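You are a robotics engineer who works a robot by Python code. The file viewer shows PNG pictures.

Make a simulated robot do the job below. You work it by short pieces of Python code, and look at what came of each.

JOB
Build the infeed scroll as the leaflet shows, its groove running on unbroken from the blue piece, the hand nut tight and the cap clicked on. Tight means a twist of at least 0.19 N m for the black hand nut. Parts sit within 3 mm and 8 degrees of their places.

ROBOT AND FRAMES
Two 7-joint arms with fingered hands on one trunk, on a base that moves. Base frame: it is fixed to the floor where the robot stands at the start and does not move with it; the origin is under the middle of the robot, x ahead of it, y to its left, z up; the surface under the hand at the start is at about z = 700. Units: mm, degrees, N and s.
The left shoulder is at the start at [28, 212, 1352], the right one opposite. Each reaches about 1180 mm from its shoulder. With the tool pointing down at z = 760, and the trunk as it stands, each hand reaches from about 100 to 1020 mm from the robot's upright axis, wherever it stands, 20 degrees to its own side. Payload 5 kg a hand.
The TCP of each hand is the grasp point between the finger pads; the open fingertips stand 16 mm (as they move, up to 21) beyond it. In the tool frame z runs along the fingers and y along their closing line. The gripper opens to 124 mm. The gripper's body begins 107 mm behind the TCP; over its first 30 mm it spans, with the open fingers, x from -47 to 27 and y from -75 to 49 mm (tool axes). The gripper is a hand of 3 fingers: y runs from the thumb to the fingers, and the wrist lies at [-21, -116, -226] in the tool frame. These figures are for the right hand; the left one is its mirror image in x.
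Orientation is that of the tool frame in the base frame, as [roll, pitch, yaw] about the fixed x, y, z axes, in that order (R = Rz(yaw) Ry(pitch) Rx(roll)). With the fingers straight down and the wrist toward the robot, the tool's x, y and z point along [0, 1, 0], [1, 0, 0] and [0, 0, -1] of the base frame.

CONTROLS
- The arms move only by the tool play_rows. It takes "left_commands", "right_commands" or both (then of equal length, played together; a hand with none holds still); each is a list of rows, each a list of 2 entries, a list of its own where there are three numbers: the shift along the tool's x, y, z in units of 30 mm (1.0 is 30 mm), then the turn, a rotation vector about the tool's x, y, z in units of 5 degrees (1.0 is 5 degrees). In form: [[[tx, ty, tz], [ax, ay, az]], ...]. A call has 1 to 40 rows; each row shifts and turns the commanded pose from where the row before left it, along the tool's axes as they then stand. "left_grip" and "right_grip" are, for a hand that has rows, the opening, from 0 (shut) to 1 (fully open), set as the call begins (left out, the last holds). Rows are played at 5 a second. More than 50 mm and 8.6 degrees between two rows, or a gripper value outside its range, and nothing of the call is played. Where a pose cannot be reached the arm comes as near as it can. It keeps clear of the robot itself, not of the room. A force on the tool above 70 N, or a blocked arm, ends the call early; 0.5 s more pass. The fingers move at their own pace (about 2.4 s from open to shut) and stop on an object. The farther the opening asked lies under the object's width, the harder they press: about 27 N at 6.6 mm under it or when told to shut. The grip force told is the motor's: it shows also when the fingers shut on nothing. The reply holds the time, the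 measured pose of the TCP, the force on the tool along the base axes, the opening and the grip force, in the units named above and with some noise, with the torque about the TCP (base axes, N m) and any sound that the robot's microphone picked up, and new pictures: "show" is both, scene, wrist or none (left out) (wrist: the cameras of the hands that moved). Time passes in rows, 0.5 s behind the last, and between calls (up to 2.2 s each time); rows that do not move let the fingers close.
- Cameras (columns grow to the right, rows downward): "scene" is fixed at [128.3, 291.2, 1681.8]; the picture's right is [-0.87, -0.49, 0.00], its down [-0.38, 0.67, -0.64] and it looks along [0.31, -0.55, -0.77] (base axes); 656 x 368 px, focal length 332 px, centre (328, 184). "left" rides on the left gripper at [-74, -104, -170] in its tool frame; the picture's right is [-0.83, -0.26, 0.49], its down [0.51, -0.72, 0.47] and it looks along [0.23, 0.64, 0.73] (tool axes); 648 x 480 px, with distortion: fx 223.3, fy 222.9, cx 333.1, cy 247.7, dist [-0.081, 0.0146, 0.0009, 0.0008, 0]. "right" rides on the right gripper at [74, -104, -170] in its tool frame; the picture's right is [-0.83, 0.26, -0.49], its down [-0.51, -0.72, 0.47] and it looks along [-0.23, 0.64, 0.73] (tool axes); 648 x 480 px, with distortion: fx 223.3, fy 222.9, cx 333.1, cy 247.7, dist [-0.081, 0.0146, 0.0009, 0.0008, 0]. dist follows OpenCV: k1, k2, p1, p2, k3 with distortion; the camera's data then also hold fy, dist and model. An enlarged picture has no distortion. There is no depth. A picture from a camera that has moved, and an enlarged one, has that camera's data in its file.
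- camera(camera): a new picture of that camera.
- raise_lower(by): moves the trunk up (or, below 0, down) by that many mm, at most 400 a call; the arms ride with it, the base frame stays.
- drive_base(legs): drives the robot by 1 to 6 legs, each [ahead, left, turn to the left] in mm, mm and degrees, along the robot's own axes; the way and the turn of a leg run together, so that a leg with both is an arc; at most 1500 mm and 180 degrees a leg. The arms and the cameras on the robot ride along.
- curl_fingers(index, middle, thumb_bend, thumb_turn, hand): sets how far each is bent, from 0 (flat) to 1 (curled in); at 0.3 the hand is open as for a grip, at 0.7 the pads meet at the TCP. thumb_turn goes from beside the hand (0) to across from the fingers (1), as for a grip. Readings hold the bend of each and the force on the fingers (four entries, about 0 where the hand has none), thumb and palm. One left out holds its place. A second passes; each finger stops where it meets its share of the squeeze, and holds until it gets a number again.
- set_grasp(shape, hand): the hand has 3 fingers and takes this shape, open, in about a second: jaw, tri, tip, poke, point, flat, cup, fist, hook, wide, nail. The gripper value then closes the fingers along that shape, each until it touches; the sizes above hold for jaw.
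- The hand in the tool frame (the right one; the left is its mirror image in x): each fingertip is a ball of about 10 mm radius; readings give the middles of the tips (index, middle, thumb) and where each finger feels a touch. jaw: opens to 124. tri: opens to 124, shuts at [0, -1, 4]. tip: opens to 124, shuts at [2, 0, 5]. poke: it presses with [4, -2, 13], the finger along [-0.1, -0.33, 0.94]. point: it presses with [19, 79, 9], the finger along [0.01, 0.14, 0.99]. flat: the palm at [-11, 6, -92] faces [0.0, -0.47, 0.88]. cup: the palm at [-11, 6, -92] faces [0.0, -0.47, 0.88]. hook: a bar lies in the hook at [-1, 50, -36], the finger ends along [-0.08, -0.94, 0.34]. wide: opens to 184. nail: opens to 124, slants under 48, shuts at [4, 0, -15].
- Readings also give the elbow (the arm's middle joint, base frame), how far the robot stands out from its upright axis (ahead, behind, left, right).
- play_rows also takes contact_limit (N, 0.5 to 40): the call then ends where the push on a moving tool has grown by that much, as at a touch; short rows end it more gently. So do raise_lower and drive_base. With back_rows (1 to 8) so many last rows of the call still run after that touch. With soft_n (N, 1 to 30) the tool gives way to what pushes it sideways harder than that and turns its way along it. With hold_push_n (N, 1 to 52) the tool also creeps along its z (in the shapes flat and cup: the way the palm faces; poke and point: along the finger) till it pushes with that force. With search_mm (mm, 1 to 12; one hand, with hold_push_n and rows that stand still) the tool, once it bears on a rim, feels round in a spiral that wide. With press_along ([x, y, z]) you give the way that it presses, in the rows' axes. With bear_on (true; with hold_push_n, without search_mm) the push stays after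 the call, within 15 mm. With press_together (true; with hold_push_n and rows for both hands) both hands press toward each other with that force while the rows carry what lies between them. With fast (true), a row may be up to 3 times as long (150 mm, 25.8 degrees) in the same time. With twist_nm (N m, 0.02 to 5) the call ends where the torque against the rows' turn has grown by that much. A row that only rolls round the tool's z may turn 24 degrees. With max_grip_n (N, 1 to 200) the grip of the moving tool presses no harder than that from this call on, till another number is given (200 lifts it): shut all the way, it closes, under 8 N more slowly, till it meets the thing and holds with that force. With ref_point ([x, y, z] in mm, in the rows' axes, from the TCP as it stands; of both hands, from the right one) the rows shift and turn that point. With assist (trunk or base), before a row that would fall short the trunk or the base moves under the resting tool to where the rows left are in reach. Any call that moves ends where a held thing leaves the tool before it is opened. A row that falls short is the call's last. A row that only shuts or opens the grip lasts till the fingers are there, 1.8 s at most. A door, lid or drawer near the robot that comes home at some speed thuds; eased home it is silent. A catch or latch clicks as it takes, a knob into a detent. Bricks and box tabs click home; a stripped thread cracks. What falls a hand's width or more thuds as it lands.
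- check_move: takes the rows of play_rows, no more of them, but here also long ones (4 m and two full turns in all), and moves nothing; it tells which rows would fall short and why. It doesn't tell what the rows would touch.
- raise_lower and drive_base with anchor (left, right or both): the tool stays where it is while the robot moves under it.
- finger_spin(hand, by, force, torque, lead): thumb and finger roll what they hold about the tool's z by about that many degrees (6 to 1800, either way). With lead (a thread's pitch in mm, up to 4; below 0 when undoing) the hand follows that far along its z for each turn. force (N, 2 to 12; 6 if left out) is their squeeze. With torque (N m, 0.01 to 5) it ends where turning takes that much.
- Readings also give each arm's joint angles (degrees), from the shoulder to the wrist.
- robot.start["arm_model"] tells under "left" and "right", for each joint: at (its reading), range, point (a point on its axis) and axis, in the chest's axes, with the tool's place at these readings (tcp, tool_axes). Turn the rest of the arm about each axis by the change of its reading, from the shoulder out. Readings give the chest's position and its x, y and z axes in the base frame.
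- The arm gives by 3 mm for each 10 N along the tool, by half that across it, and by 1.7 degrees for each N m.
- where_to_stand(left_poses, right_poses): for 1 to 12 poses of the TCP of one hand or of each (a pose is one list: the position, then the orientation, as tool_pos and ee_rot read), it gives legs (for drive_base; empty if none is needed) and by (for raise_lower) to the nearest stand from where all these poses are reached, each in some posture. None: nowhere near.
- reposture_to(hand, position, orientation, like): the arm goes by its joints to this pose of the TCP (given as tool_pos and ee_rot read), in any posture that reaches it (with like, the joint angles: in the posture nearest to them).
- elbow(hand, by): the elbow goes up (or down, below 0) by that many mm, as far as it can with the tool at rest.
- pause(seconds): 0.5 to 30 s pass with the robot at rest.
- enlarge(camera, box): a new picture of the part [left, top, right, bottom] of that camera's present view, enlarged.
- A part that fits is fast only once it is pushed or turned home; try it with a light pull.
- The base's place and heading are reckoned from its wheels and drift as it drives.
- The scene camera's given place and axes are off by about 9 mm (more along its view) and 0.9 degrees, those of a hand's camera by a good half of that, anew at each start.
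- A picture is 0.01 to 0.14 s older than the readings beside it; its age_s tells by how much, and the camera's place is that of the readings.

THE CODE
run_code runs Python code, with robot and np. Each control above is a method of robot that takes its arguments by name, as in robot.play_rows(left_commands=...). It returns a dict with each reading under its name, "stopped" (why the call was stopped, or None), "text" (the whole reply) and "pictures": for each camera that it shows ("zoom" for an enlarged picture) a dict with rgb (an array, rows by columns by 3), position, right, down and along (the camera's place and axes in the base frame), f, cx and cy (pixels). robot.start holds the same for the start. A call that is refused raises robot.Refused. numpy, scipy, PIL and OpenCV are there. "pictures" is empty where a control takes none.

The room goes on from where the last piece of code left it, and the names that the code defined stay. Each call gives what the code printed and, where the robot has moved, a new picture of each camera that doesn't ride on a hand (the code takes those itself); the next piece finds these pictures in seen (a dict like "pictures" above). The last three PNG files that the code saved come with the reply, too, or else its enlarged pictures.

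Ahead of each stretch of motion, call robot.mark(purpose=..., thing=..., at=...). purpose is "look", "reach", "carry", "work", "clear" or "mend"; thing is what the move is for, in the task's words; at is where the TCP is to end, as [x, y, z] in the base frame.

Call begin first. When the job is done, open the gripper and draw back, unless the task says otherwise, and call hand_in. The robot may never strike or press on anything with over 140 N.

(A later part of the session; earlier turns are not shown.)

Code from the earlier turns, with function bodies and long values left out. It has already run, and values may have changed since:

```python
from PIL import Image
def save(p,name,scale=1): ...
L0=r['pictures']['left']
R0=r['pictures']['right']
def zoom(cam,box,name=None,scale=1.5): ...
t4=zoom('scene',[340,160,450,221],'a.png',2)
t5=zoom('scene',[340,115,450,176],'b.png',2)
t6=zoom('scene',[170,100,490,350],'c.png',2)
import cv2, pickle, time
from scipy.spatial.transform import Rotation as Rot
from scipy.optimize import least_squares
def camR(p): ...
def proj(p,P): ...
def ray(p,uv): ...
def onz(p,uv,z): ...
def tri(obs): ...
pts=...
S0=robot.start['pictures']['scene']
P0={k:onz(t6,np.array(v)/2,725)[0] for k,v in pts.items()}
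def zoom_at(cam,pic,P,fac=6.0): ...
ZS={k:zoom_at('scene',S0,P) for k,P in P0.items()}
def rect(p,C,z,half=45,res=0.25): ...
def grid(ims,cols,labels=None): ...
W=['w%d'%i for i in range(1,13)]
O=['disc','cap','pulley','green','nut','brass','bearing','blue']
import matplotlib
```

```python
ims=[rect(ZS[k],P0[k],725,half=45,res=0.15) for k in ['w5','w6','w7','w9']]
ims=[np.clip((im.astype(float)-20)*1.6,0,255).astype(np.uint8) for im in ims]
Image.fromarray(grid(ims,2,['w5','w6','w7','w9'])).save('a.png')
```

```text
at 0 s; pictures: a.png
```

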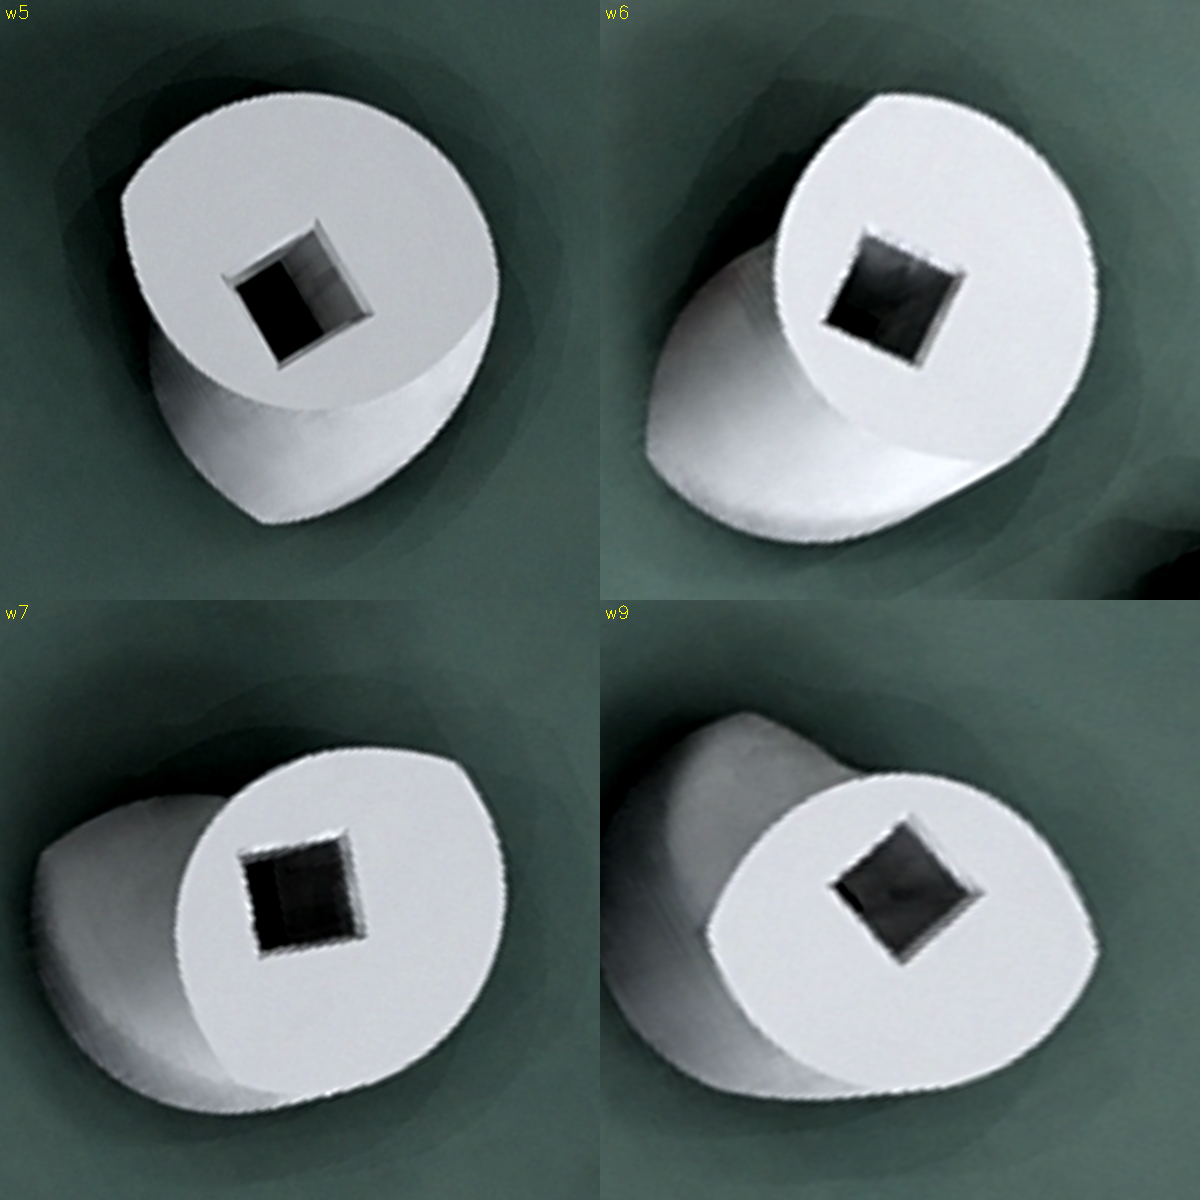

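```python
from scipy import ndimage as ndi
def wrap(a): return (a+180)%360-180
def prof(phi,g):  # phi from crest direction in deg
    r0,R,pc,e=g
    t=np.clip((180-np.abs(wrap(phi)))/pc,0,1)
    return r0+(R-r0)*(e*t**2+(1-e)*t**4)
def white_contour(p,C,rad=55):
    rgb=cv2.GaussianBlur(np.asarray(p['rgb']).astype(np.float32),(0,0),0.8)
    # table is greenish: G-R>0 ; pieces are neutral/bluish
    s=(rgb[...,1]-0.5*(rgb[...,0]+rgb[...,2]))/(rgb.sum(2)/3+10)
    m=(s<0.035)&(rgb.sum(2)>100)
    m=ndi.binary_opening(m,iterations=2); m=ndi.binary_fill_holes(ndi.binary_closing(m,iterations=3))
    lab,n=ndi.label(m); u,v=proj(p,C)[0]
    m=lab==lab[int(v),int(u)]
    c=max(cv2.findContours(m.astype(np.uint8),cv2.RETR_EXTERNAL,cv2.CHAIN_APPROX_NONE)[0],key=len)[:,0,:].astype(float)
    return c
CT={k:white_contour(ZS[k],P0[k]) for k in W[:11]}
ims=[]
for k in W[:11]:
    im=np.asarray(ZS[k]['rgb']).copy()
    for u,v in CT[k][::2]: im[int(v),int(u)]=(255,0,0)
    ims.append(cv2.resize(im[84:284,228:428],None,fx=1.7,fy=1.7))
Image.fromarray(grid(ims,4,W)).save('a.png')
```

```text
at 0 s; pictures: a.png
```

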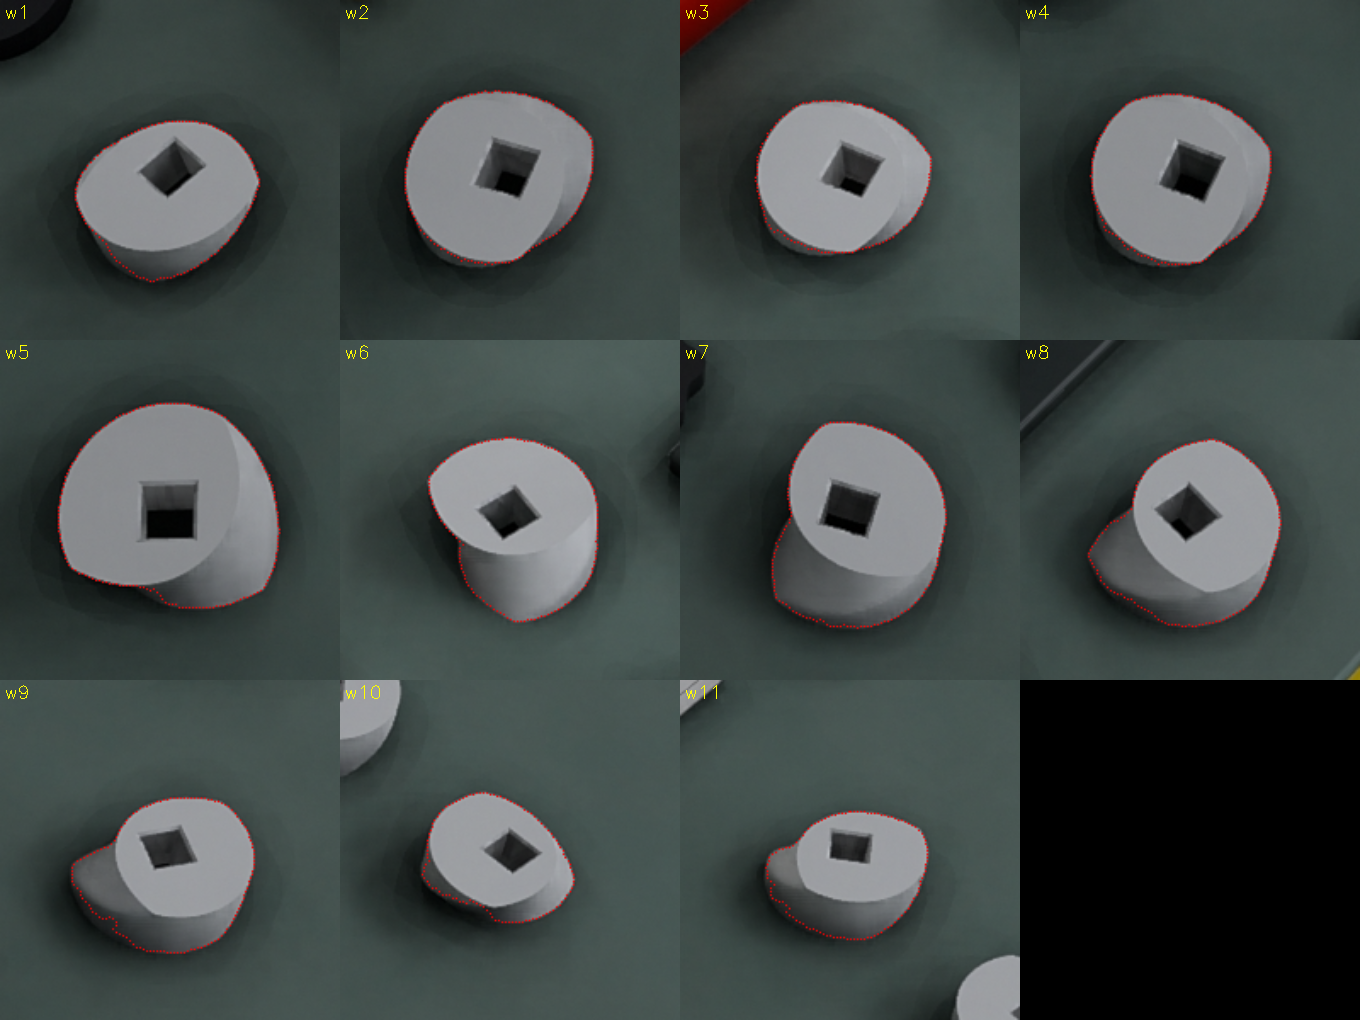

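```python
yaw0=dict(w1=122,w2=59,w3=50,w4=52,w5=-15,w6=-73,w7=-124,w8=-156,w9=178,w10=25,w11=149,w12=0)
def sil_res(p,c,x,y,yaw,H,tw,g,z0=700):
    d=ray(p,c); zs=np.linspace(0,1,25)
    t=((z0+zs*H)[None,:]-p['position'][2])/d[:,2:3]
    X=p['position'][0]+t*d[:,0:1]-x; Y=p['position'][1]+t*d[:,1:2]-y
    rho=np.hypot(X,Y); ph=np.degrees(np.arctan2(Y,X))-(yaw-tw*(1-zs))[None,:]
    return (rho-prof(ph,g)).min(1)
def f(v):
    H,tw=v[:2]; g=v[2:6]; out=[]
    for i,k in enumerate(W[:11]):
        out.append(sil_res(ZS[k],CT[k][::3],*v[6+3*i:9+3*i],H,tw,g))
    return np.concatenate(out)
v0=[25,90,17.5,30,104,1.0]+sum([[P0[k][0],P0[k][1],yaw0[k]] for k in W[:11]],[])
s=least_squares(f,v0,loss='cauchy',f_scale=0.3)
print(s.x[:6]); print(s.x[6:].reshape(-1,3)); print(np.median(np.abs(s.fun)))
for i,k in enumerate(W[:11]):
    ss=least_squares(lambda u:sil_res(ZS[k],CT[k],*u,s.x[2:6]),list(s.x[6+3*i:9+3*i])+list(s.x[:2]),loss='cauchy',f_scale=0.3)
    print(k,ss.x,np.median(np.abs(ss.fun)).round(2))
sfit=s.x.copy()
```

```text
[ 21.55  91.61  17.65  30.35 106.93   0.73]
[[ 690.46  -34.78  124.94]
 [ 510.87  -25.2    57.14]
 [ 484.   -167.71   48.15]
 [ 401.84 -105.91   51.77]
 [ 349.56   40.88  -12.36]
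 [ 452.21 -273.51  -68.55]
 [ 280.18 -209.9  -122.28]
 [ 233.79 -318.99 -157.52]
 [ 229.68 -487.07  179.17]
 [ 244.56 -632.99   22.32]
 [ 339.75 -681.35  154.94]]
0.19162354315073316
w1 [690.8  -34.89 125.8   21.01  90.88] 0.21
w2 [510.78 -25.3   61.05  22.13  94.93] 0.18
w3 [ 483.82 -167.71   49.78   22.2    92.51] 0.22
w4 [ 401.84 -106.02   55.37   21.93   95.04] 0.18
w5 [349.83  40.51 -11.37  20.51  95.39] 0.17
w6 [ 452.13 -273.44  -66.78   21.98   93.92] 0.18
w7 [ 280.19 -209.99 -121.94   21.33   92.18] 0.16
w8 [ 233.8  -319.13 -157.16   21.2    91.51] 0.2
w9 [ 229.64 -487.18  178.67   21.55   90.31] 0.19
w10 [ 244.77 -632.89   21.5    21.49   92.67] 0.25
w11 [ 339.79 -682.07  152.98   21.05   86.19] 0.28
at 0 s; pictures: none, as the robot has not moved
```

```python
# post: blue top hole centre etc (t4,t5 shown at 2x)
for zb in (740,745,750,755):
    B=onz(t4,np.array([330,502])/2,zb)[0]
    out=[]
    for uv in [(428,367),(456,180),(468,78)]:
        d=ray(t5,np.array(uv)/2)[0]; C=t5['position']
        t=np.dot(B[:2]-C[:2],d[:2])/np.dot(d[:2],d[:2]); X=C+t*d; out.append((X[2].round(1),np.cross(d[:2]/np.linalg.norm(d[:2]),X[:2]-B[:2]).round(1)))
    print(B,out)
for uv in [(36,592),(292,368),(593,580),(96,581),(295,403),(536,573)]: print(onz(t4,np.array(uv)/2,710)[0])
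zr=zoom('right',[20,380,180,480],'a.png',1.6)
zr2=zoom('right',[150,400,330,480],'b.png',1.6)
print({k:v for k,v in zr.items() if k!='rgb'})
```

```text
[ 349.22 -381.92  740.  ] [(np.float64(1013.1), np.float64(1.5)), (np.float64(1072.4), np.float64(1.7)), (np.float64(1102.4), np.float64(2.5))]
[ 348.05 -378.35  745.  ] [(np.float64(1016.6), np.float64(1.5)), (np.float64(1075.7), np.float64(1.6)), (np.float64(1105.5), np.float64(2.4))]
[ 346.87 -374.77  750.  ] [(np.float64(1020.2), np.float64(1.5)), (np.float64(1078.9), np.float64(1.6)), (np.float64(1108.5), np.float64(2.4))]
[ 345.7 -371.2  755. ] [(np.float64(1023.7), np.float64(1.5)), (np.float64(1082.1), np.float64(1.6)), (np.float64(1111.6), np.float64(2.4))]
[ 418.52 -329.67  710.  ]
[ 388.81 -444.71  710.  ]
[ 275.24 -415.91  710.  ]
[ 404.75 -342.1   710.  ]
[ 382.01 -432.63  710.  ]
[ 291.14 -409.86  710.  ]
{'position': array([ 482.9, -430.4, 1374.4]), 'right': array([ 0.26, -0.83,  0.49]), 'down': array([-0.72, -0.51, -0.47]), 'along': array([ 0.64, -0.23, -0.73]), 'f': 761.2, 'cx': 1205.7, 'cy': -446.0, 'age_s': 0.039}
at 0 s; pictures: a.png, b.png
```

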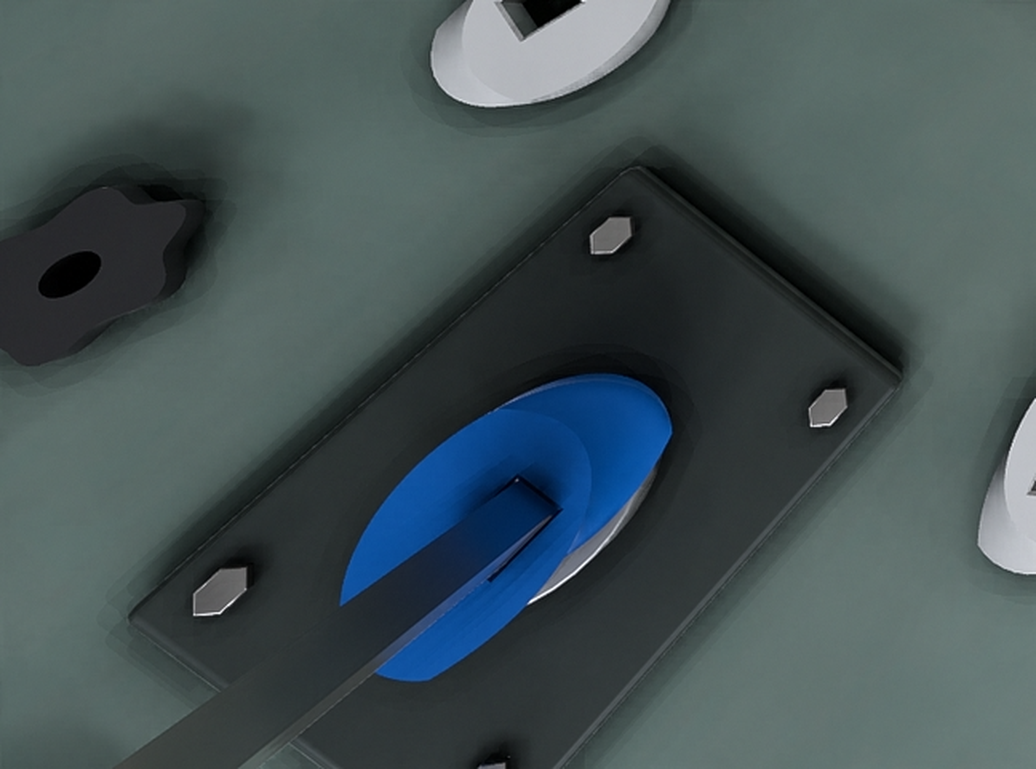

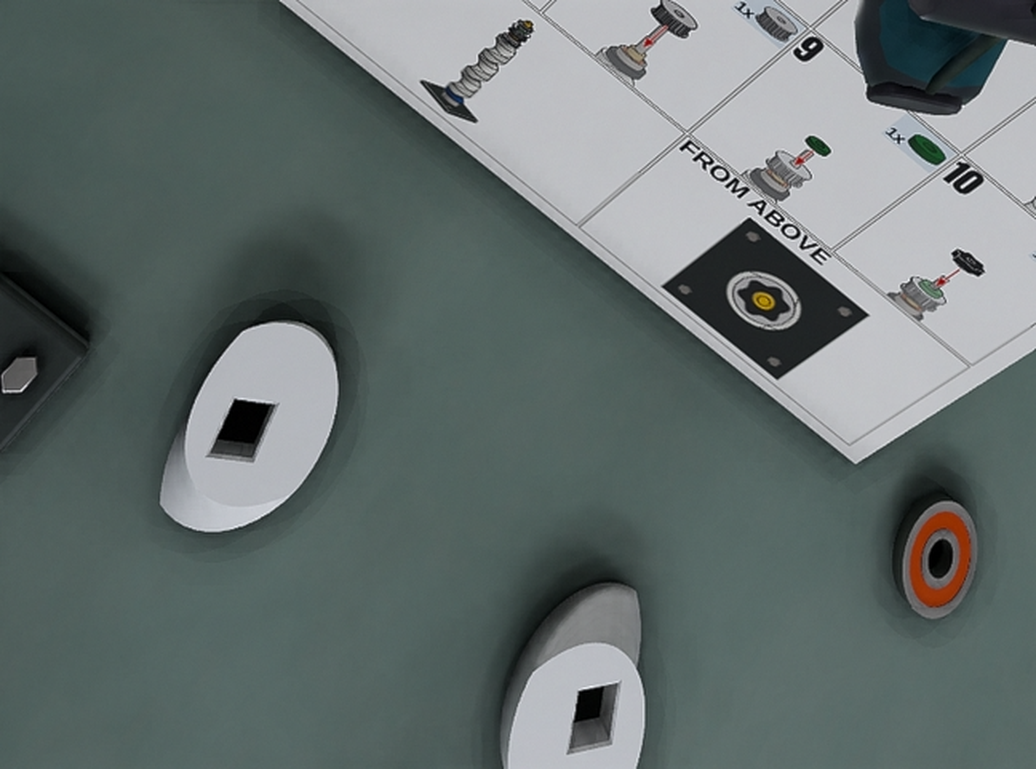

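```python
def raw_uv(pic,P):
    q=(np.asarray(P)-pic['position'])@camR(pic)
    return proj(pic,P)[0],q
def inview(pic,P,m=10):
    (u,v),q=raw_uv(pic,P); H,Wd=pic['rgb'].shape[:2]
    return q[2]>0 and np.hypot(q[0],q[1])/q[2]<2.6 and m<u<Wd-m and m<v<H-m
def zoom_obj(cam,pic,P,rad=45,minw=None):
    H,Wd=pic['rgb'].shape[:2]; P=np.asarray(P,float)
    d=P-pic['position']; d/=np.linalg.norm(d); a=np.cross(d,[0.3,0.2,1]); a/=np.linalg.norm(a); b=np.cross(d,a)
    th=np.linspace(0,2*np.pi,24); uv=proj(pic,P+rad*(np.outer(np.cos(th),a)+np.outer(np.sin(th),b)))
    lo=np.maximum(uv.min(0),0); hi=np.minimum(uv.max(0),[Wd,H])
    return robot.enlarge(camera=cam,box=[float(lo[0]),float(lo[1]),float(hi[0]),float(hi[1])])['pictures']['zoom']
PW={k:np.array([*sfit[6+3*i:8+3*i],722]) for i,k in enumerate(W[:11])}; PW['w12']=np.array([385,-509,722.])
ZL={k:zoom_obj('left',L0,P) for k,P in PW.items() if inview(L0,P)}
ZR={k:zoom_obj('right',R0,P) for k,P in PW.items() if inview(R0,P)}
print(ZL.keys(),ZR.keys())
ims=[rect(z,PW[k],722) for k,z in ZL.items()]+[rect(z,PW[k],722) for k,z in ZR.items()]
Image.fromarray(grid(ims,4,['L'+k for k in ZL]+['R'+k for k in ZR])).save('a.png')
print([round(z['f']) for z in ZR.values()])
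```

```text
dict_keys(['w1', 'w2', 'w3']) dict_keys(['w1', 'w2', 'w3', 'w6', 'w12'])
[2434, 2093, 1816, 1867, 1607]
at 0 s; pictures: a.png
```

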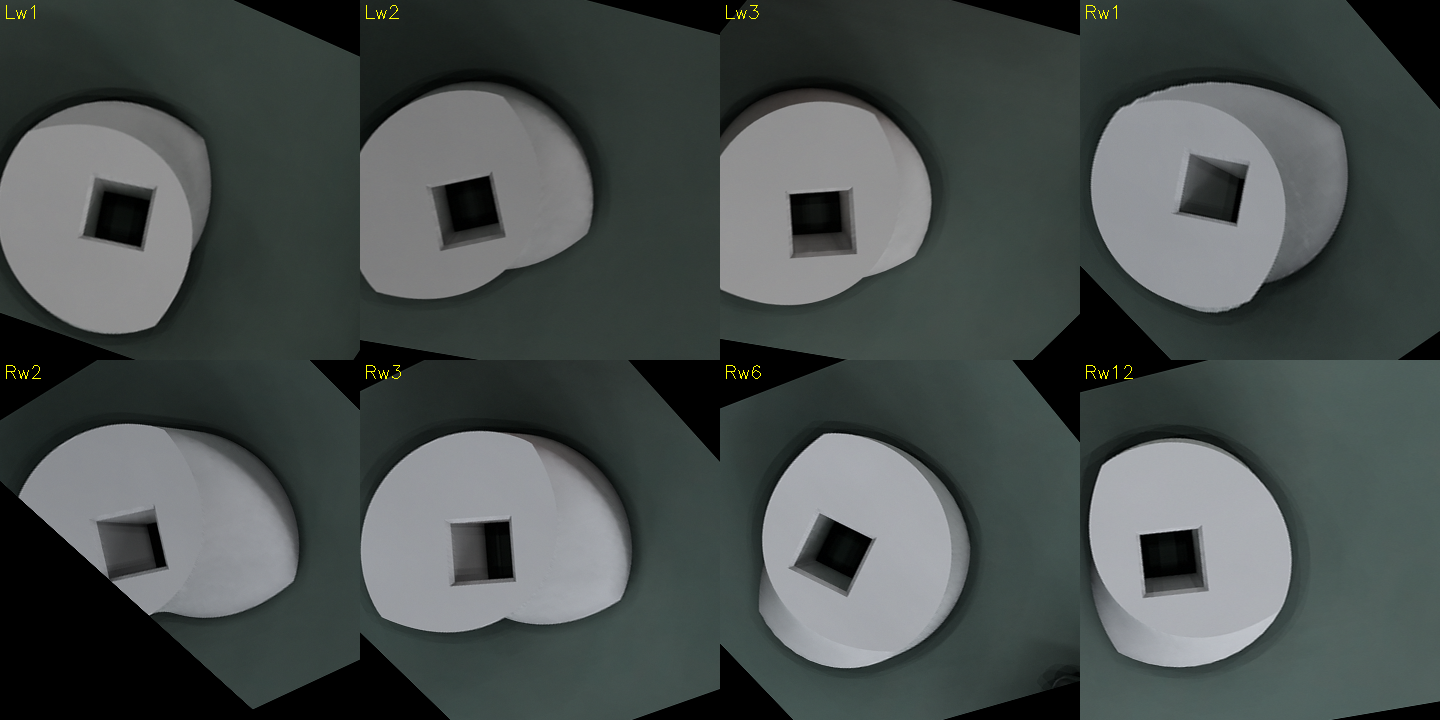

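```python
def Rz(a): return Rot.from_euler('z',a,degrees=True).as_matrix()
def Rx(a): return Rot.from_euler('x',a,degrees=True).as_matrix()
def Ry(a): return Rot.from_euler('y',a,degrees=True).as_matrix()
SH=dict(H=22.0,g=[17.6,30.3,106.,0.75],a=16.6)
def white_curves(sh):
    H,g,a=sh['H'],sh['g'],sh['a']
    ph=np.arange(-180,180,3.0)
    def ring(ph,off,z): 
        r=prof(ph,g); return np.c_[r*np.cos(np.radians(ph+off)),r*np.sin(np.radians(ph+off)),np.full(len(ph),z)]
    P=[ring(ph,0,0),ring(ph,-90,-H)]; Q=[ring(ph+.3,0,0),ring(ph+.3,-90,-H)]; tag=[np.zeros(len(ph)),np.ones(len(ph))]
    c=a/np.sqrt(2)*np.array([[1,0,0],[0,1,0],[-1,0,0],[0,-1,0],[1,0,0.]]); t=np.linspace(.08,.92,12)[:,None]
    for i in range(4):
        P.append(c[i]+(c[i+1]-c[i])*t); Q.append(c[i]+(c[i+1]-c[i])*(t+.01)); tag.append(np.full(len(t),2))
    return np.vstack(P),np.vstack(Q),np.concatenate(tag)
def white_inside(X,sh,marg=0.15):
    z=X[...,2]; ph=np.degrees(np.arctan2(X[...,1],X[...,0]))-90*z/sh['H']
    return (z<-0.05)&(z>-sh['H']+0.05)&(np.hypot(X[...,0],X[...,1])<prof(ph,sh['g'])-marg)
def white_vis(P,camo,sh):
    d=camo-P; d/=np.linalg.norm(d,axis=1)[:,None]
    s=np.r_[0.3,0.6,1,1.5,np.arange(2,70,1.5)]
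    return ~white_inside(P[:,None,:]+d[:,None,:]*s[None,:,None],sh).any(1)
def gimg(p,sig=0.8):
    key='_g%.1f'%sig
    if key not in p: p[key]=cv2.GaussianBlur(np.asarray(p['rgb']).astype(np.float32),(0,0),sig)
    return p[key]
def find_edges(p,uv,n,w,thr=2.0,near=0.5):
    G=gimg(p); s=np.arange(-w-1,w+1.01,0.5)
    X=(uv[:,0:1]+n[:,0:1]*s).astype(np.float32); Y=(uv[:,1:2]+n[:,1:2]*s).astype(np.float32)
    pr=cv2.remap(G,X,Y,cv2.INTER_LINEAR,borderMode=cv2.BORDER_REPLICATE)
    gr=np.linalg.norm(pr[:,2:]-pr[:,:-2],axis=2)/np.sqrt(3); s2=s[1:-1]
    pk=np.zeros_like(gr); pk[:,1:-1]=gr[:,1:-1]*((gr[:,1:-1]>=gr[:,:-2])&(gr[:,1:-1]>=gr[:,2:]))
    sc=np.sqrt(pk)*np.exp(-near*(s2/w)**2)[None,:]
    i=np.clip(sc.argmax(1),1,len(s2)-2); j=np.arange(len(i))
    a,b,c=gr[j,i-1],gr[j,i],gr[j,i+1]; off=np.clip(0.5*(a-c)/np.minimum(a-2*b+c,-1e-6),-1,1)
    e=uv+n*(s2[i]+0.5*off)[:,None]; H,Wd=G.shape[:2]
    ok=(pk[j,i]>thr)&(uv[:,0]>w)&(uv[:,0]<Wd-w)&(uv[:,1]>w)&(uv[:,1]<H-w)
    return e,ok
def normals(p,P,Q):
    uv=proj(p,P); t=proj(p,Q)-uv; t/=np.linalg.norm(t,axis=1)[:,None]+1e-12
    return uv,np.c_[-t[:,1],t[:,0]]
def white_obs(p,R,t,sh,wmm,mask=None):
    P,Q,tag=white_curves(sh); vis=white_vis(P,R.T@(p['position']-t),sh)
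    uv,n=normals(p,P@R.T+t,Q@R.T+t)
    ppm=p['f']/np.dot(t-p['position'],p['along'])
    e,ok=find_edges(p,uv,n,max(2,wmm*ppm)); ok&=vis
    if mask is not None: ok&=mask(uv)
    idx=np.where(ok)[0]
    return idx,e[idx],n[idx],ppm
def fit_white(p,x,y,yaw,z=722,sh=SH,ws=(5,3,2,1.2,0.8,0.6),mask=None):
    v=np.array([x,y,yaw],float); P=white_curves(sh)[0]
    for w in ws:
        idx,e,n,ppm=white_obs(p,Rz(v[2]),np.array([v[0],v[1],z]),sh,w,mask)
        s=least_squares(lambda u:((proj(p,P[idx]@Rz(u[2]).T+[u[0],u[1],z])-e)*n).sum(1)/ppm,v,loss='cauchy',f_scale=w/5); v=s.x
    return v,float(np.median(np.abs(s.fun))),len(idx)
def draw_pts(p,PP,col=(255,0,0),im=None,sc=1):
    if im is None: im=cv2.resize(np.asarray(p['rgb']),None,fx=sc,fy=sc,interpolation=cv2.INTER_CUBIC)
    for u,v in proj(p,PP):
        if abs(u)<1e4 and abs(v)<1e4: cv2.circle(im,(int(round((u+.5)*sc-.5)),int(round((v+.5)*sc-.5))),1,col,-1)
    return im
def white_pts(p,R,t,sh=SH):
    P=white_curves(sh)[0]; return P[white_vis(P,R.T@(p['position']-t),sh)]@R.T+t
YW={k:sfit[8+3*i] for i,k in enumerate(W[:11])}; YW['w12']=-41
init={('L','w1'):(118,212),('L','w2'):(106,212),('L','w3'):(102,222),('R','w1'):(132,188),('R','w2'):(131,184),('R','w3'):(122,190),('R','w6'):(113,192),('R','w12'):(94,202)}
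FW={}
for k in W[:11]: FW['S',k]=fit_white(ZS[k],*PW[k][:2],YW[k],ws=(2,1.2,.8,.6))
for (c,k),(u,v) in init.items():
    z=(ZL if c=='L' else ZR)[k]
    FW[c,k]=fit_white(z,PW[k][0]+(180-v)/4,PW[k][1]+(180-u)/4,YW[k])
for k,v in FW.items(): print(k,v)
ims=[]
for (c,k) in init:
    z=(ZL if c=='L' else ZR)[k]; v=FW[c,k][0]
    ims.append(cv2.resize(draw_pts(z,white_pts(z,Rz(v[2]),np.array([v[0],v[1],722]))),None,fx=.7,fy=.7,interpolation=cv2.INTER_AREA))
Image.fromarray(grid(ims,3)).save('a.png')
```

```text
('S', 'w1') (array([690.31, -34.58, 124.43]), 0.09837972510437502, 174)
('S', 'w2') (array([510.66, -24.99,  57.65]), 0.14245015544947842, 175)
('S', 'w3') (array([ 483.66, -167.38,   48.85]), 0.14116943151561318, 182)
('S', 'w4') (array([ 401.75, -105.57,   51.89]), 0.14815827734816206, 180)
('S', 'w5') (array([349.56,  40.96, -13.41]), 0.1490866706914808, 207)
('S', 'w6') (array([ 452.13, -273.4 ,  -69.19]), 0.12815985021073067, 214)
('S', 'w7') (array([ 280.14, -209.54, -124.09]), 0.07864689974522222, 228)
('S', 'w8') (array([ 233.8 , -318.49, -159.43]), 0.12335302525211372, 230)
('S', 'w9') (array([ 229.68, -486.69,  176.62]), 0.12464409561935373, 220)
('S', 'w10') (array([ 244.66, -632.3 ,   21.55]), 0.1267700654663863, 207)
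('S', 'w11') (array([ 339.73, -680.76,  152.24]), 0.1648918516356786, 213)
('L', 'w1') (array([682.29, -18.86, 123.2 ]), 0.10116551537282487, 182)
('L', 'w2') (array([502.99,  -6.64,  56.96]), 0.18547396495669405, 187)
('L', 'w3') (array([ 473.28, -148.06,   48.99]), 0.12008024956898661, 168)
('R', 'w1') (array([688.52, -22.09, 124.23]), 0.1879784055168541, 193)
('R', 'w2') (array([509.89, -12.03,  58.13]), 0.1708083381725644, 146)
('R', 'w3') (array([ 481.33, -152.25,   49.2 ]), 0.1369651741930245, 166)
('R', 'w6') (array([ 448.73, -257.34,  -68.15]), 0.1102892018945082, 135)
('R', 'w12') (array([ 379.94, -487.7 ,  -36.78]), 0.17565410750428828, 164)
at 0 s; pictures: a.png
```

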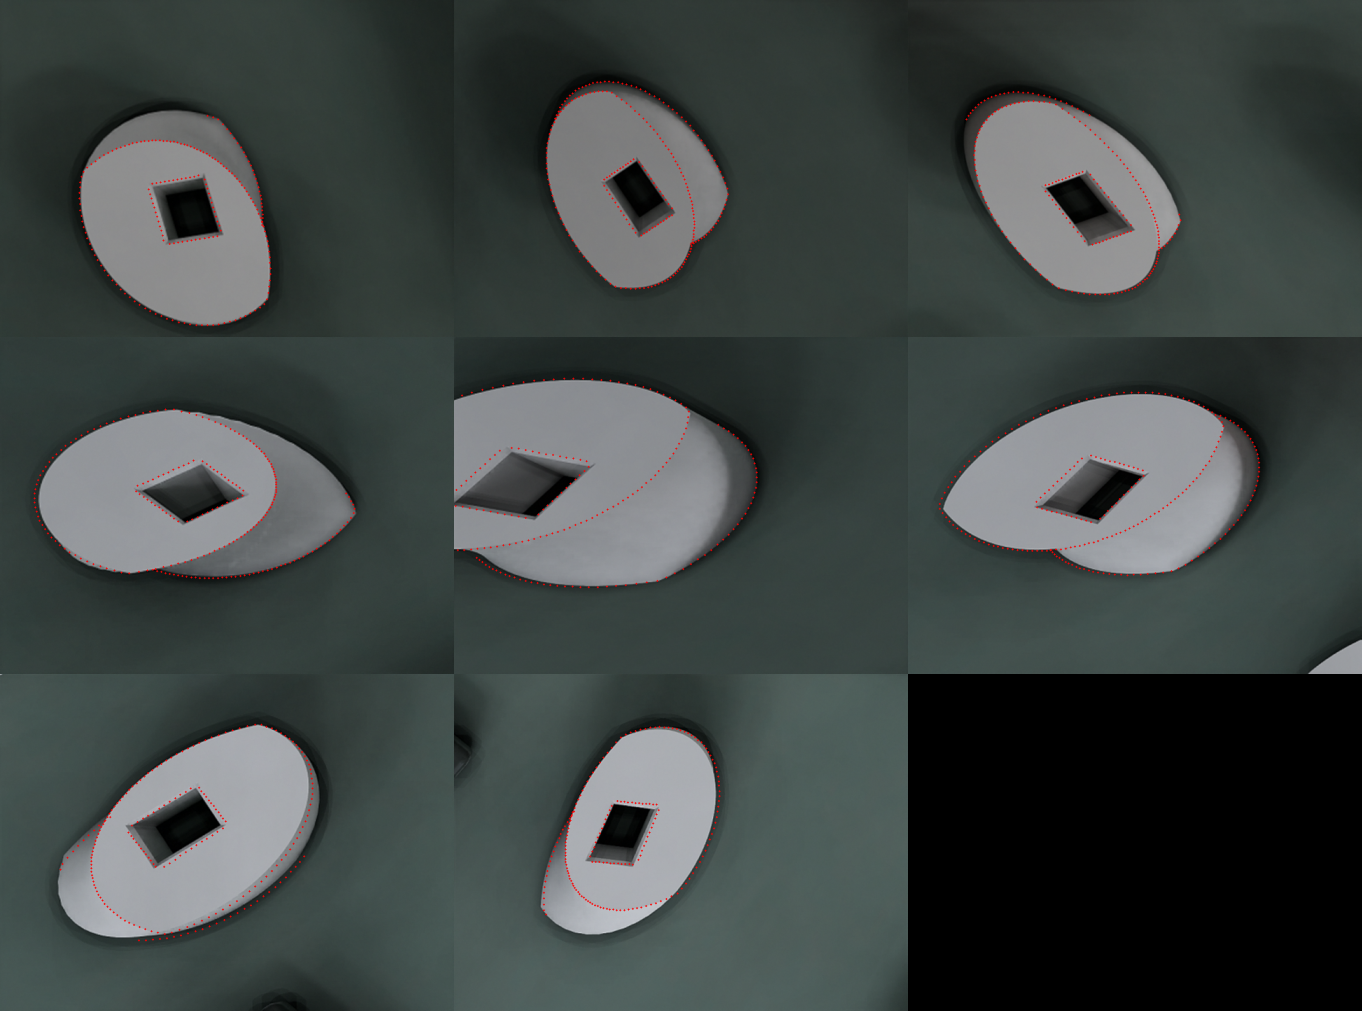

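```python
CAL={'S':np.zeros(6),'L':np.zeros(6),'R':np.zeros(6)}   # dt (camera axes, mm), rotvec (deg)
def cor(p,c,cal=None):
    x=CAL[c] if cal is None else cal
    R=camR(p); R2=R@Rot.from_rotvec(x[3:],degrees=True).as_matrix()
    q=dict(p); q['position']=p['position']+R@x[:3]; q['right'],q['down'],q['along']=R2.T
    return q
VIEWS=[('S',k,ZS[k]) for k in W[:11]]+[('L',k,z) for k,z in ZL.items()]+[('R',k,z) for k,z in ZR.items()]
for c,k,z in VIEWS: gimg(z)
obs=[(c,k,z,proj(z,[*FW[c,k][0][:2],722])[0]) for c,k,z in VIEWS]
sig={'S':np.r_[5,5,8,.55,.55,.55],'L':np.r_[3,3,4,.33,.33,.33],'R':np.r_[3,3,4,.33,.33,.33]}
def f(v):
    cal={c:v[6*i:6*i+6] for i,c in enumerate('SLR')}; zt=v[18]; xy=v[19:].reshape(-1,2); out=[]
    for c,k,z,uv in obs:
        X=np.r_[xy[W.index(k)],zt+22]; q=cor(z,c,cal[c]); out.append((proj(q,X)[0]-uv)/(z['f']/np.dot(X-z['position'],z['along']))/0.2)
    out+=[cal[c]/sig[c] for c in 'SLR']+[[(zt-700)/10]]
    return np.concatenate(out)
s=least_squares(f,np.r_[np.zeros(18),700,np.array([PW[k][:2] for k in W]).ravel()])
print(s.x[:18].reshape(3,6),s.x[18],s.cost)
for i,c in enumerate('SLR'): CAL[c]=s.x[6*i:6*i+6].copy()
ZT=s.x[18]
POSE={k:np.r_[s.x[19+2*i:21+2*i],FW[('S' if k!='w12' else 'R'),k][0][2]] for i,k in enumerate(W)}
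def ba_edges(views,wmm=0.8):
    global ZT,SH
    O=[]
    for c,k,z in views:
        idx,e,n,ppm=white_obs(cor(z,c),Rz(POSE[k][2]),np.r_[POSE[k][:2],ZT+SH['H']],SH,wmm); O.append((idx,e,n,ppm))
    def f(v):
        cal={c:v[6*i:6*i+6] for i,c in enumerate('SLR')}; zt=v[18]; sh=dict(H=v[19],g=v[20:24],a=v[24]); ps=v[25:].reshape(-1,3)
        P=white_curves(sh)[0]; out=[]
        for (c,k,z),(idx,e,n,ppm) in zip(views,O):
            u=ps[W.index(k)]; r=((proj(cor(z,c,cal[c]),P[idx]@Rz(u[2]).T+[u[0],u[1],zt+sh['H']])-e)*n).sum(1)/ppm
            out.append(np.sign(r)*np.sqrt(np.log1p((r/0.15)**2))*0.3)
        out+=[cal[c]/sig[c] for c in 'SLR']+[[(zt-700)/10]]
        return np.concatenate(out)
    v0=np.r_[CAL['S'],CAL['L'],CAL['R'],ZT,SH['H'],SH['g'],SH['a'],np.array([POSE[k] for k in W]).ravel()]
    s=least_squares(f,v0,max_nfev=15,x_scale='jac'); v=s.x
    for i,c in enumerate('SLR'): CAL[c]=v[6*i:6*i+6].copy()
    ZT=v[18]; SH=dict(H=v[19],g=v[20:24].copy(),a=v[24])
    for i,k in enumerate(W): POSE[k]=v[25+3*i:28+3*i].copy()
    sd=np.sqrt(np.diag(np.linalg.pinv(s.jac.T@s.jac)))
    return s,sd
for w in (1.0,0.6,0.5):
    s,sd=ba_edges(VIEWS,w)
print(CAL,ZT,SH,s.cost); print(sd[:28])
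for k in W: print(k,POSE[k])
```

```text
[[-3.94  2.19 -2.5  -0.56  0.14  0.45]
 [ 1.3  -0.61  0.3  -0.07 -0.15 -0.42]
 [-0.08  0.65 -1.56 -0.17 -0.33  0.06]] 704.9108478299792 4.530484505902035
{'S': array([-1.4 ,  5.6 , -0.84, -0.5 ,  0.08,  0.66]), 'L': array([ 3.28,  0.59, -0.4 ,  0.1 , -0.2 , -0.31]), 'R': array([ 1.16, -3.02, -1.78, -0.56, -0.3 , -0.11])} 702.32769065961 {'H': np.float64(21.91406034548155), 'g': array([ 17.07,  29.96, 105.6 ,   0.76]), 'a': np.float64(16.65565778667134)} 97.2218951691363
[2.95 2.97 5.14 0.08 0.13 0.15 2.27 2.11 2.69 0.16 0.13 0.17 2.46 2.23 2.66 0.11 0.11 0.15 5.01 0.18 0.12 0.21 0.21 0.01 0.13 2.81 2.57 0.33]
w1 [682.61 -22.41 123.55]
w2 [504.38 -10.93  57.3 ]
w3 [ 475.58 -151.29   48.96]
w4 [395.26 -89.44  51.56]
w5 [345.36  55.96 -14.67]
w6 [ 443.13 -255.1   -70.97]
w7 [ 273.77 -190.5  -124.61]
w8 [ 226.78 -297.17 -159.78]
w9 [ 220.94 -461.98  176.11]
w10 [ 233.85 -604.23   22.05]
w11 [ 327.11 -652.75  151.  ]
w12 [ 373.22 -486.18  -38.66]
at 0 s; pictures: none, as the robot has not moved
```

```python
SH=dict(H=22.0,g=np.array([17.05,30.0,105.5,0.76]),a=16.6)
Sc=cor(S0,'S')
pz1=zoom_at('scene',S0,[347,-375,760]); pz2=zoom_at('scene',S0,[347,-375,1060]); pz3=zoom_at('scene',S0,[347,-375,910])
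pr1=zoom_obj('right',R0,[340,-358,760],55)
def crop(p,uv,h,sc):
    u,v=int(uv[0]),int(uv[1]); return cv2.resize(np.asarray(p['rgb'])[max(0,v-h):v+h,max(0,u-h):u+h],None,fx=sc,fy=sc,interpolation=cv2.INTER_CUBIC)
def bright(im,g=0.6): return (255*(im/255.)**g).astype(np.uint8)
Image.fromarray(bright(cv2.resize(pz2['rgb'][:,228:428],None,fx=3.5,fy=3.5,interpolation=cv2.INTER_CUBIC))).save('a.png')
b0=onz(cor(t4,'S'),np.array([330,502])/2,752)[0]; print(b0)
for z in (748,752,756):
    print(z,fit_white(cor(pz1,'S'),*onz(cor(t4,'S'),np.array([330,502])/2,z)[0][:2],122,z=z,ws=(3,2,1.2,.8,.6)))
v=fit_white(cor(pz1,'S'),*b0[:2],122,z=752,ws=(3,2,1.2,.8,.6))[0]
Image.fromarray(bright(draw_pts(cor(pz1,'S'),white_pts(cor(pz1,'S'),Rz(v[2]),np.r_[v[:2],752]),sc=3))[200:900,600:1400]).save('b.png')
Image.fromarray(bright(draw_pts(cor(pr1,'R'),white_pts(cor(pr1,'R'),Rz(v[2]),np.r_[v[:2],752]),sc=2))).save('c.png')
```

```text
[ 337.67 -353.85  752.  ]
748 (array([ 339.5 , -356.62,  119.93]), 0.10685630958609249, 156)
752 (array([ 338.53, -353.94,  119.31]), 0.14338811686474412, 157)
756 (array([ 337.6 , -351.29,  118.53]), 0.16853531626625218, 155)
at 0 s; pictures: a.png, b.png, c.png
```

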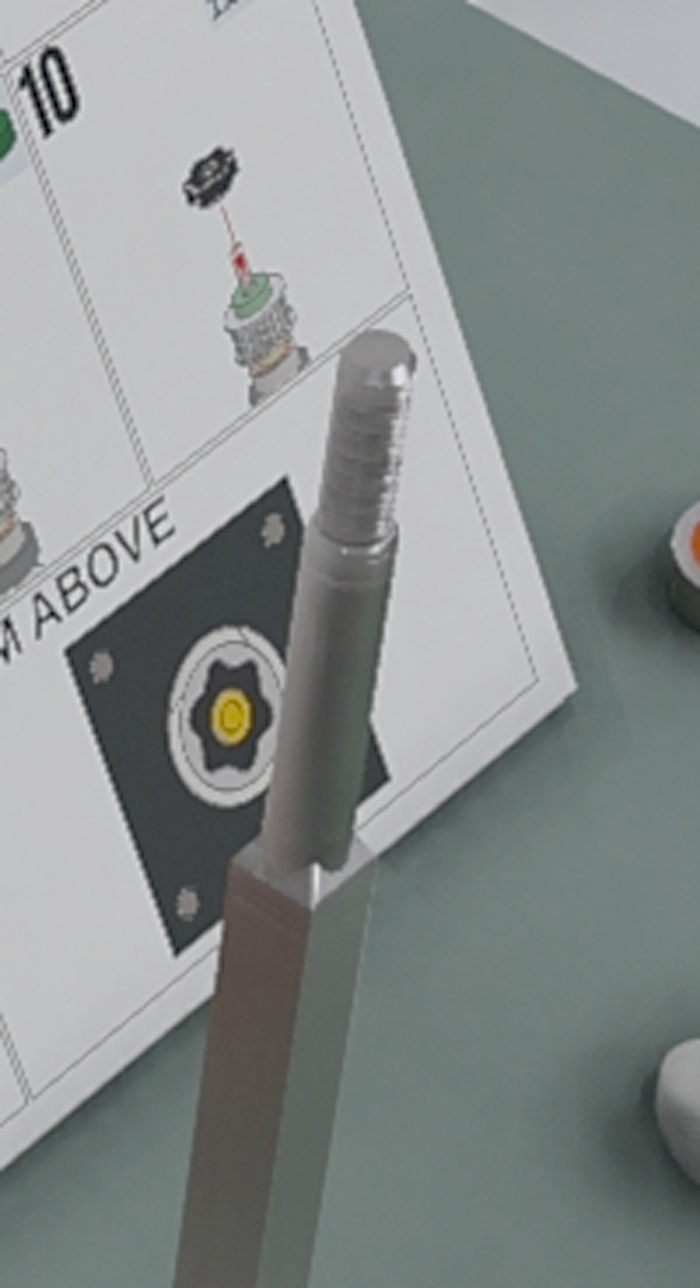

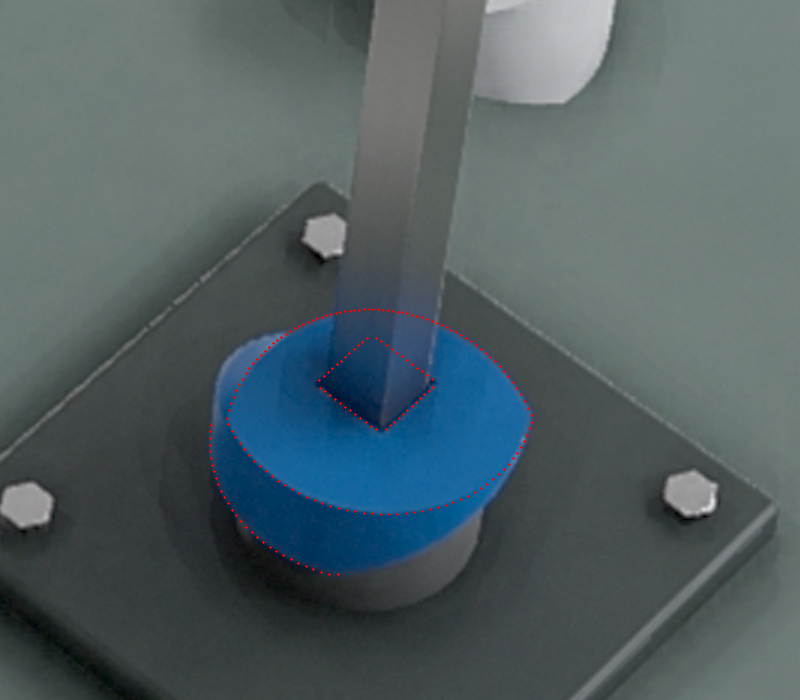

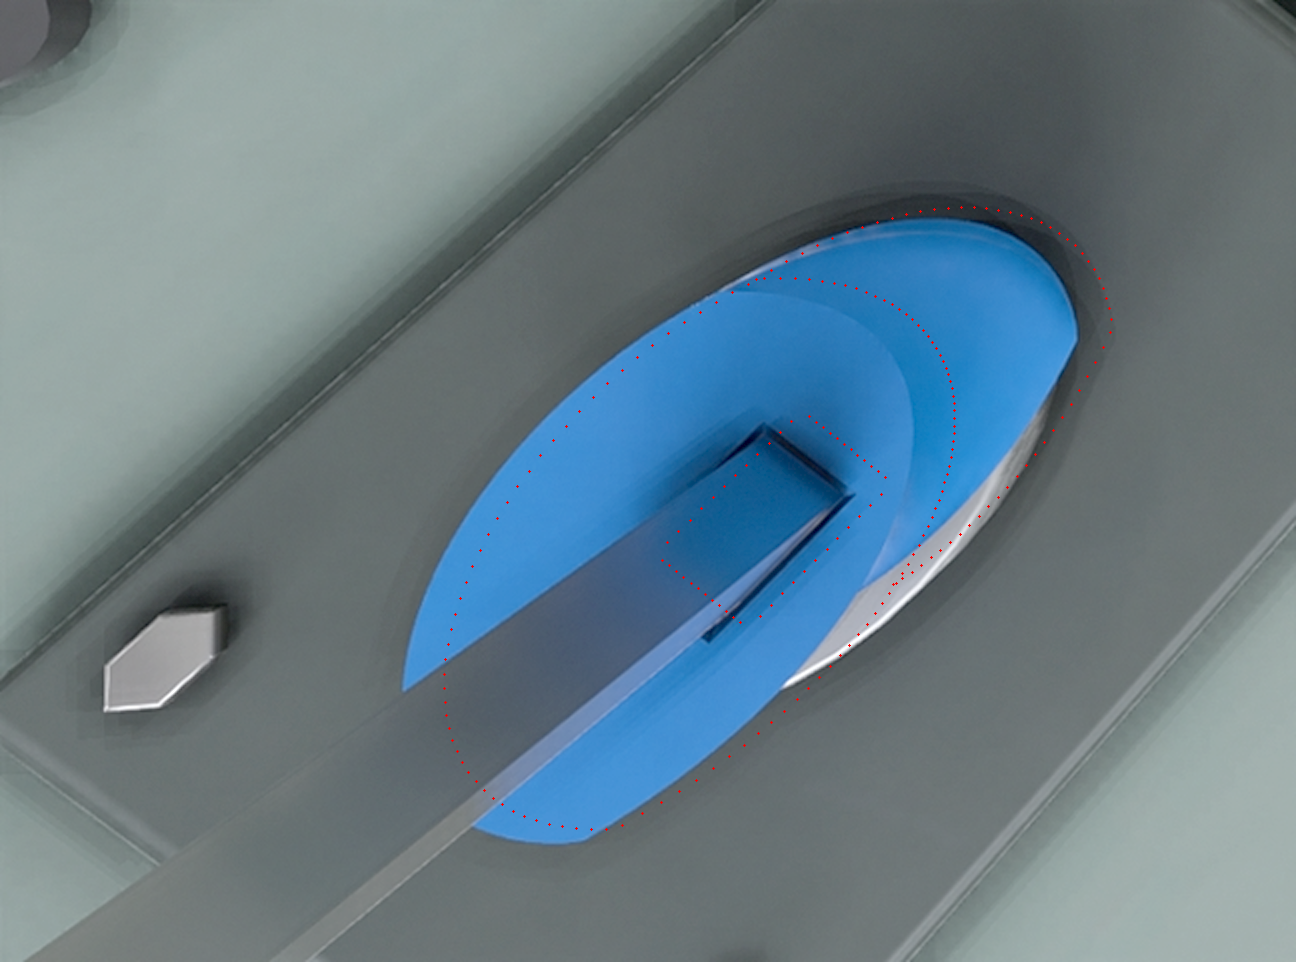

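```python
va=fit_white(cor(pz1,'S'),337.6,-351.3,120,z=756,ws=(2,1.2,.8,.6))[0]
vb=fit_white(cor(pr1,'R'),335.5,-353,120,z=756,ws=(3,2,1.2,.8,.6))[0]
print(va,vb)
X,e=tri([(cor(pz1,'S'),proj(cor(pz1,'S'),[*va[:2],756])[0]),(cor(pr1,'R'),proj(cor(pr1,'R'),[*vb[:2],756])[0])]); print(X,e)
POST=X.copy()
p=cor(pz2,'S')
def onpost(p,uv,B):
    d=ray(p,uv)[0]; C=p['position']; t=np.dot(B[:2]-C[:2],d[:2])/np.dot(d[:2],d[:2]); X=C+t*d
    return X[2], d[0]/np.hypot(*d[:2])*(X[1]-B[1])-d[1]/np.hypot(*d[:2])*(X[0]-B[0])
for nm,(u,v) in dict(tip=(377,350),tl=(336,368),tr=(416,375),thr_l=(318,510),thr_r=(396,520),rl=(305,540),rr=(396,550),r2l=(264,840),r2r=(353,850),sql=(231,862),sqr=(378,862)).items():
    print(nm,np.round(onpost(p,((u+.5)/3.5-.5+228,(v+.5)/3.5-.5),POST),1))
# small parts: circle fits
def cyl_curves(ro,ri,h):
    ph=np.radians(np.arange(0,360,6.)); P=[];Q=[];tag=[]
    for i,(r,z) in enumerate(((ro,0),(ri,0),(ro,-h))):
        if r<=0: continue
        P.append(np.c_[r*np.cos(ph),r*np.sin(ph),0*ph+z]); Q.append(np.c_[r*np.cos(ph+.01),r*np.sin(ph+.01),0*ph+z]); tag.append(0*ph+i)
    return np.vstack(P),np.vstack(Q),np.concatenate(tag)
def cyl_vis(P,tag,camo): return (tag<2)|((P[:,:2]*(camo[:2]-P[:,:2])).sum(1)>0.2*np.hypot(*P[:,:2].T)*np.hypot(*(camo[:2]-P[:,:2]).T))
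def fit_cyl(ps,x,y,ro,ri,h,z0,ws=(3,2,1.2,.8,.6),thr=1.0):
    v=np.array([x,y,ro,ri,h],float)
    for w in ws:
        O=[]
        for p in ps:
            P,Q,tag=cyl_curves(*v[2:]); t=np.r_[v[:2],z0+v[4]]; uv,n=normals(p,P+t,Q+t); ppm=p['f']/np.dot(t-p['position'],p['along'])
            e,ok=find_edges(p,uv,n,max(2,w*ppm),thr=thr); ok&=cyl_vis(P,tag,p['position']-t); O.append((p,ok,e[ok],n[ok],ppm))
        def f(u):
            P=cyl_curves(u[2],u[3] if ri>0 else 0,u[4])[0]+np.r_[u[:2],z0+u[4]]
            return np.concatenate([((proj(p,P[ok])-e)*n).sum(1)/ppm for p,ok,e,n,ppm in O]+[[(u[3]-ri)*.01]])
        s=least_squares(f,v,loss='cauchy',f_scale=w/5); v=s.x
        if ri<=0: v[3]=0
    return v,np.median(np.abs(s.fun))
ini=dict(disc=((183,177),25,0,12),cap=((179,179),9,0,16),pulley=((182,181),25,6.2,20),green=((181,182),15,6.2,8),brass=((179,180),10.5,6.2,14),bearing=((182,187),18.5,6.1,12))
CY={}; ims=[]
for k,((u,v),ro,ri,h) in ini.items():
    uv=proj(ZS[k],P0[k]+[(180-v)/4,(180-u)/4,0]); p=cor(ZS[k],'S'); X=onz(p,uv,ZT+h)[0]
    CY[k],e=fit_cyl([p],X[0],X[1],ro,ri,h,ZT,ws=(1.5,1.2,.8,.6)); print(k,CY[k],e)
    c=CY[k]; im=bright(draw_pts(p,cyl_curves(*c[2:])[0]+np.r_[c[:2],ZT+c[4]],sc=3)); ims.append(im[352:752,784:1184])
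Image.fromarray(grid(ims,3)).save('a.png')
```

```text
[ 337.59 -351.31  119.7 ] [ 337.  -350.8  118.9]
[ 337.3  -350.84  756.79] [0.13140539279064822, 0.1314053927907175]
tip [1112.4    0.4]
tl [1108.8    5.1]
tr [1109.2   -4.8]
thr_l [1085.7    4.8]
thr_r [1085.6   -5.1]
rl [1080.5    5.9]
rr [1080.7   -5.6]
r2l [1027.7    5.8]
r2r [1028.   -6.]
sql [1023.     9.7]
sqr [1026.5   -9.5]
disc [788.33 -52.59  24.88   0.    11.97] 0.060562857059921364
cap [592.77 -51.08   9.05   0.    13.86] 0.06105448616920551
pulley [536.74  80.94  25.1    6.13  20.11] 0.04457615197694234
green [310.04 -80.81  14.93   6.08   7.9 ] 0.048718337554834
brass [ 620.25 -295.94   10.57    5.99   11.79] 0.04002500048875289
bearing [ 391.67 -786.15   18.5     5.94   11.95] 0.05257522273860602
at 0 s; pictures: a.png
```

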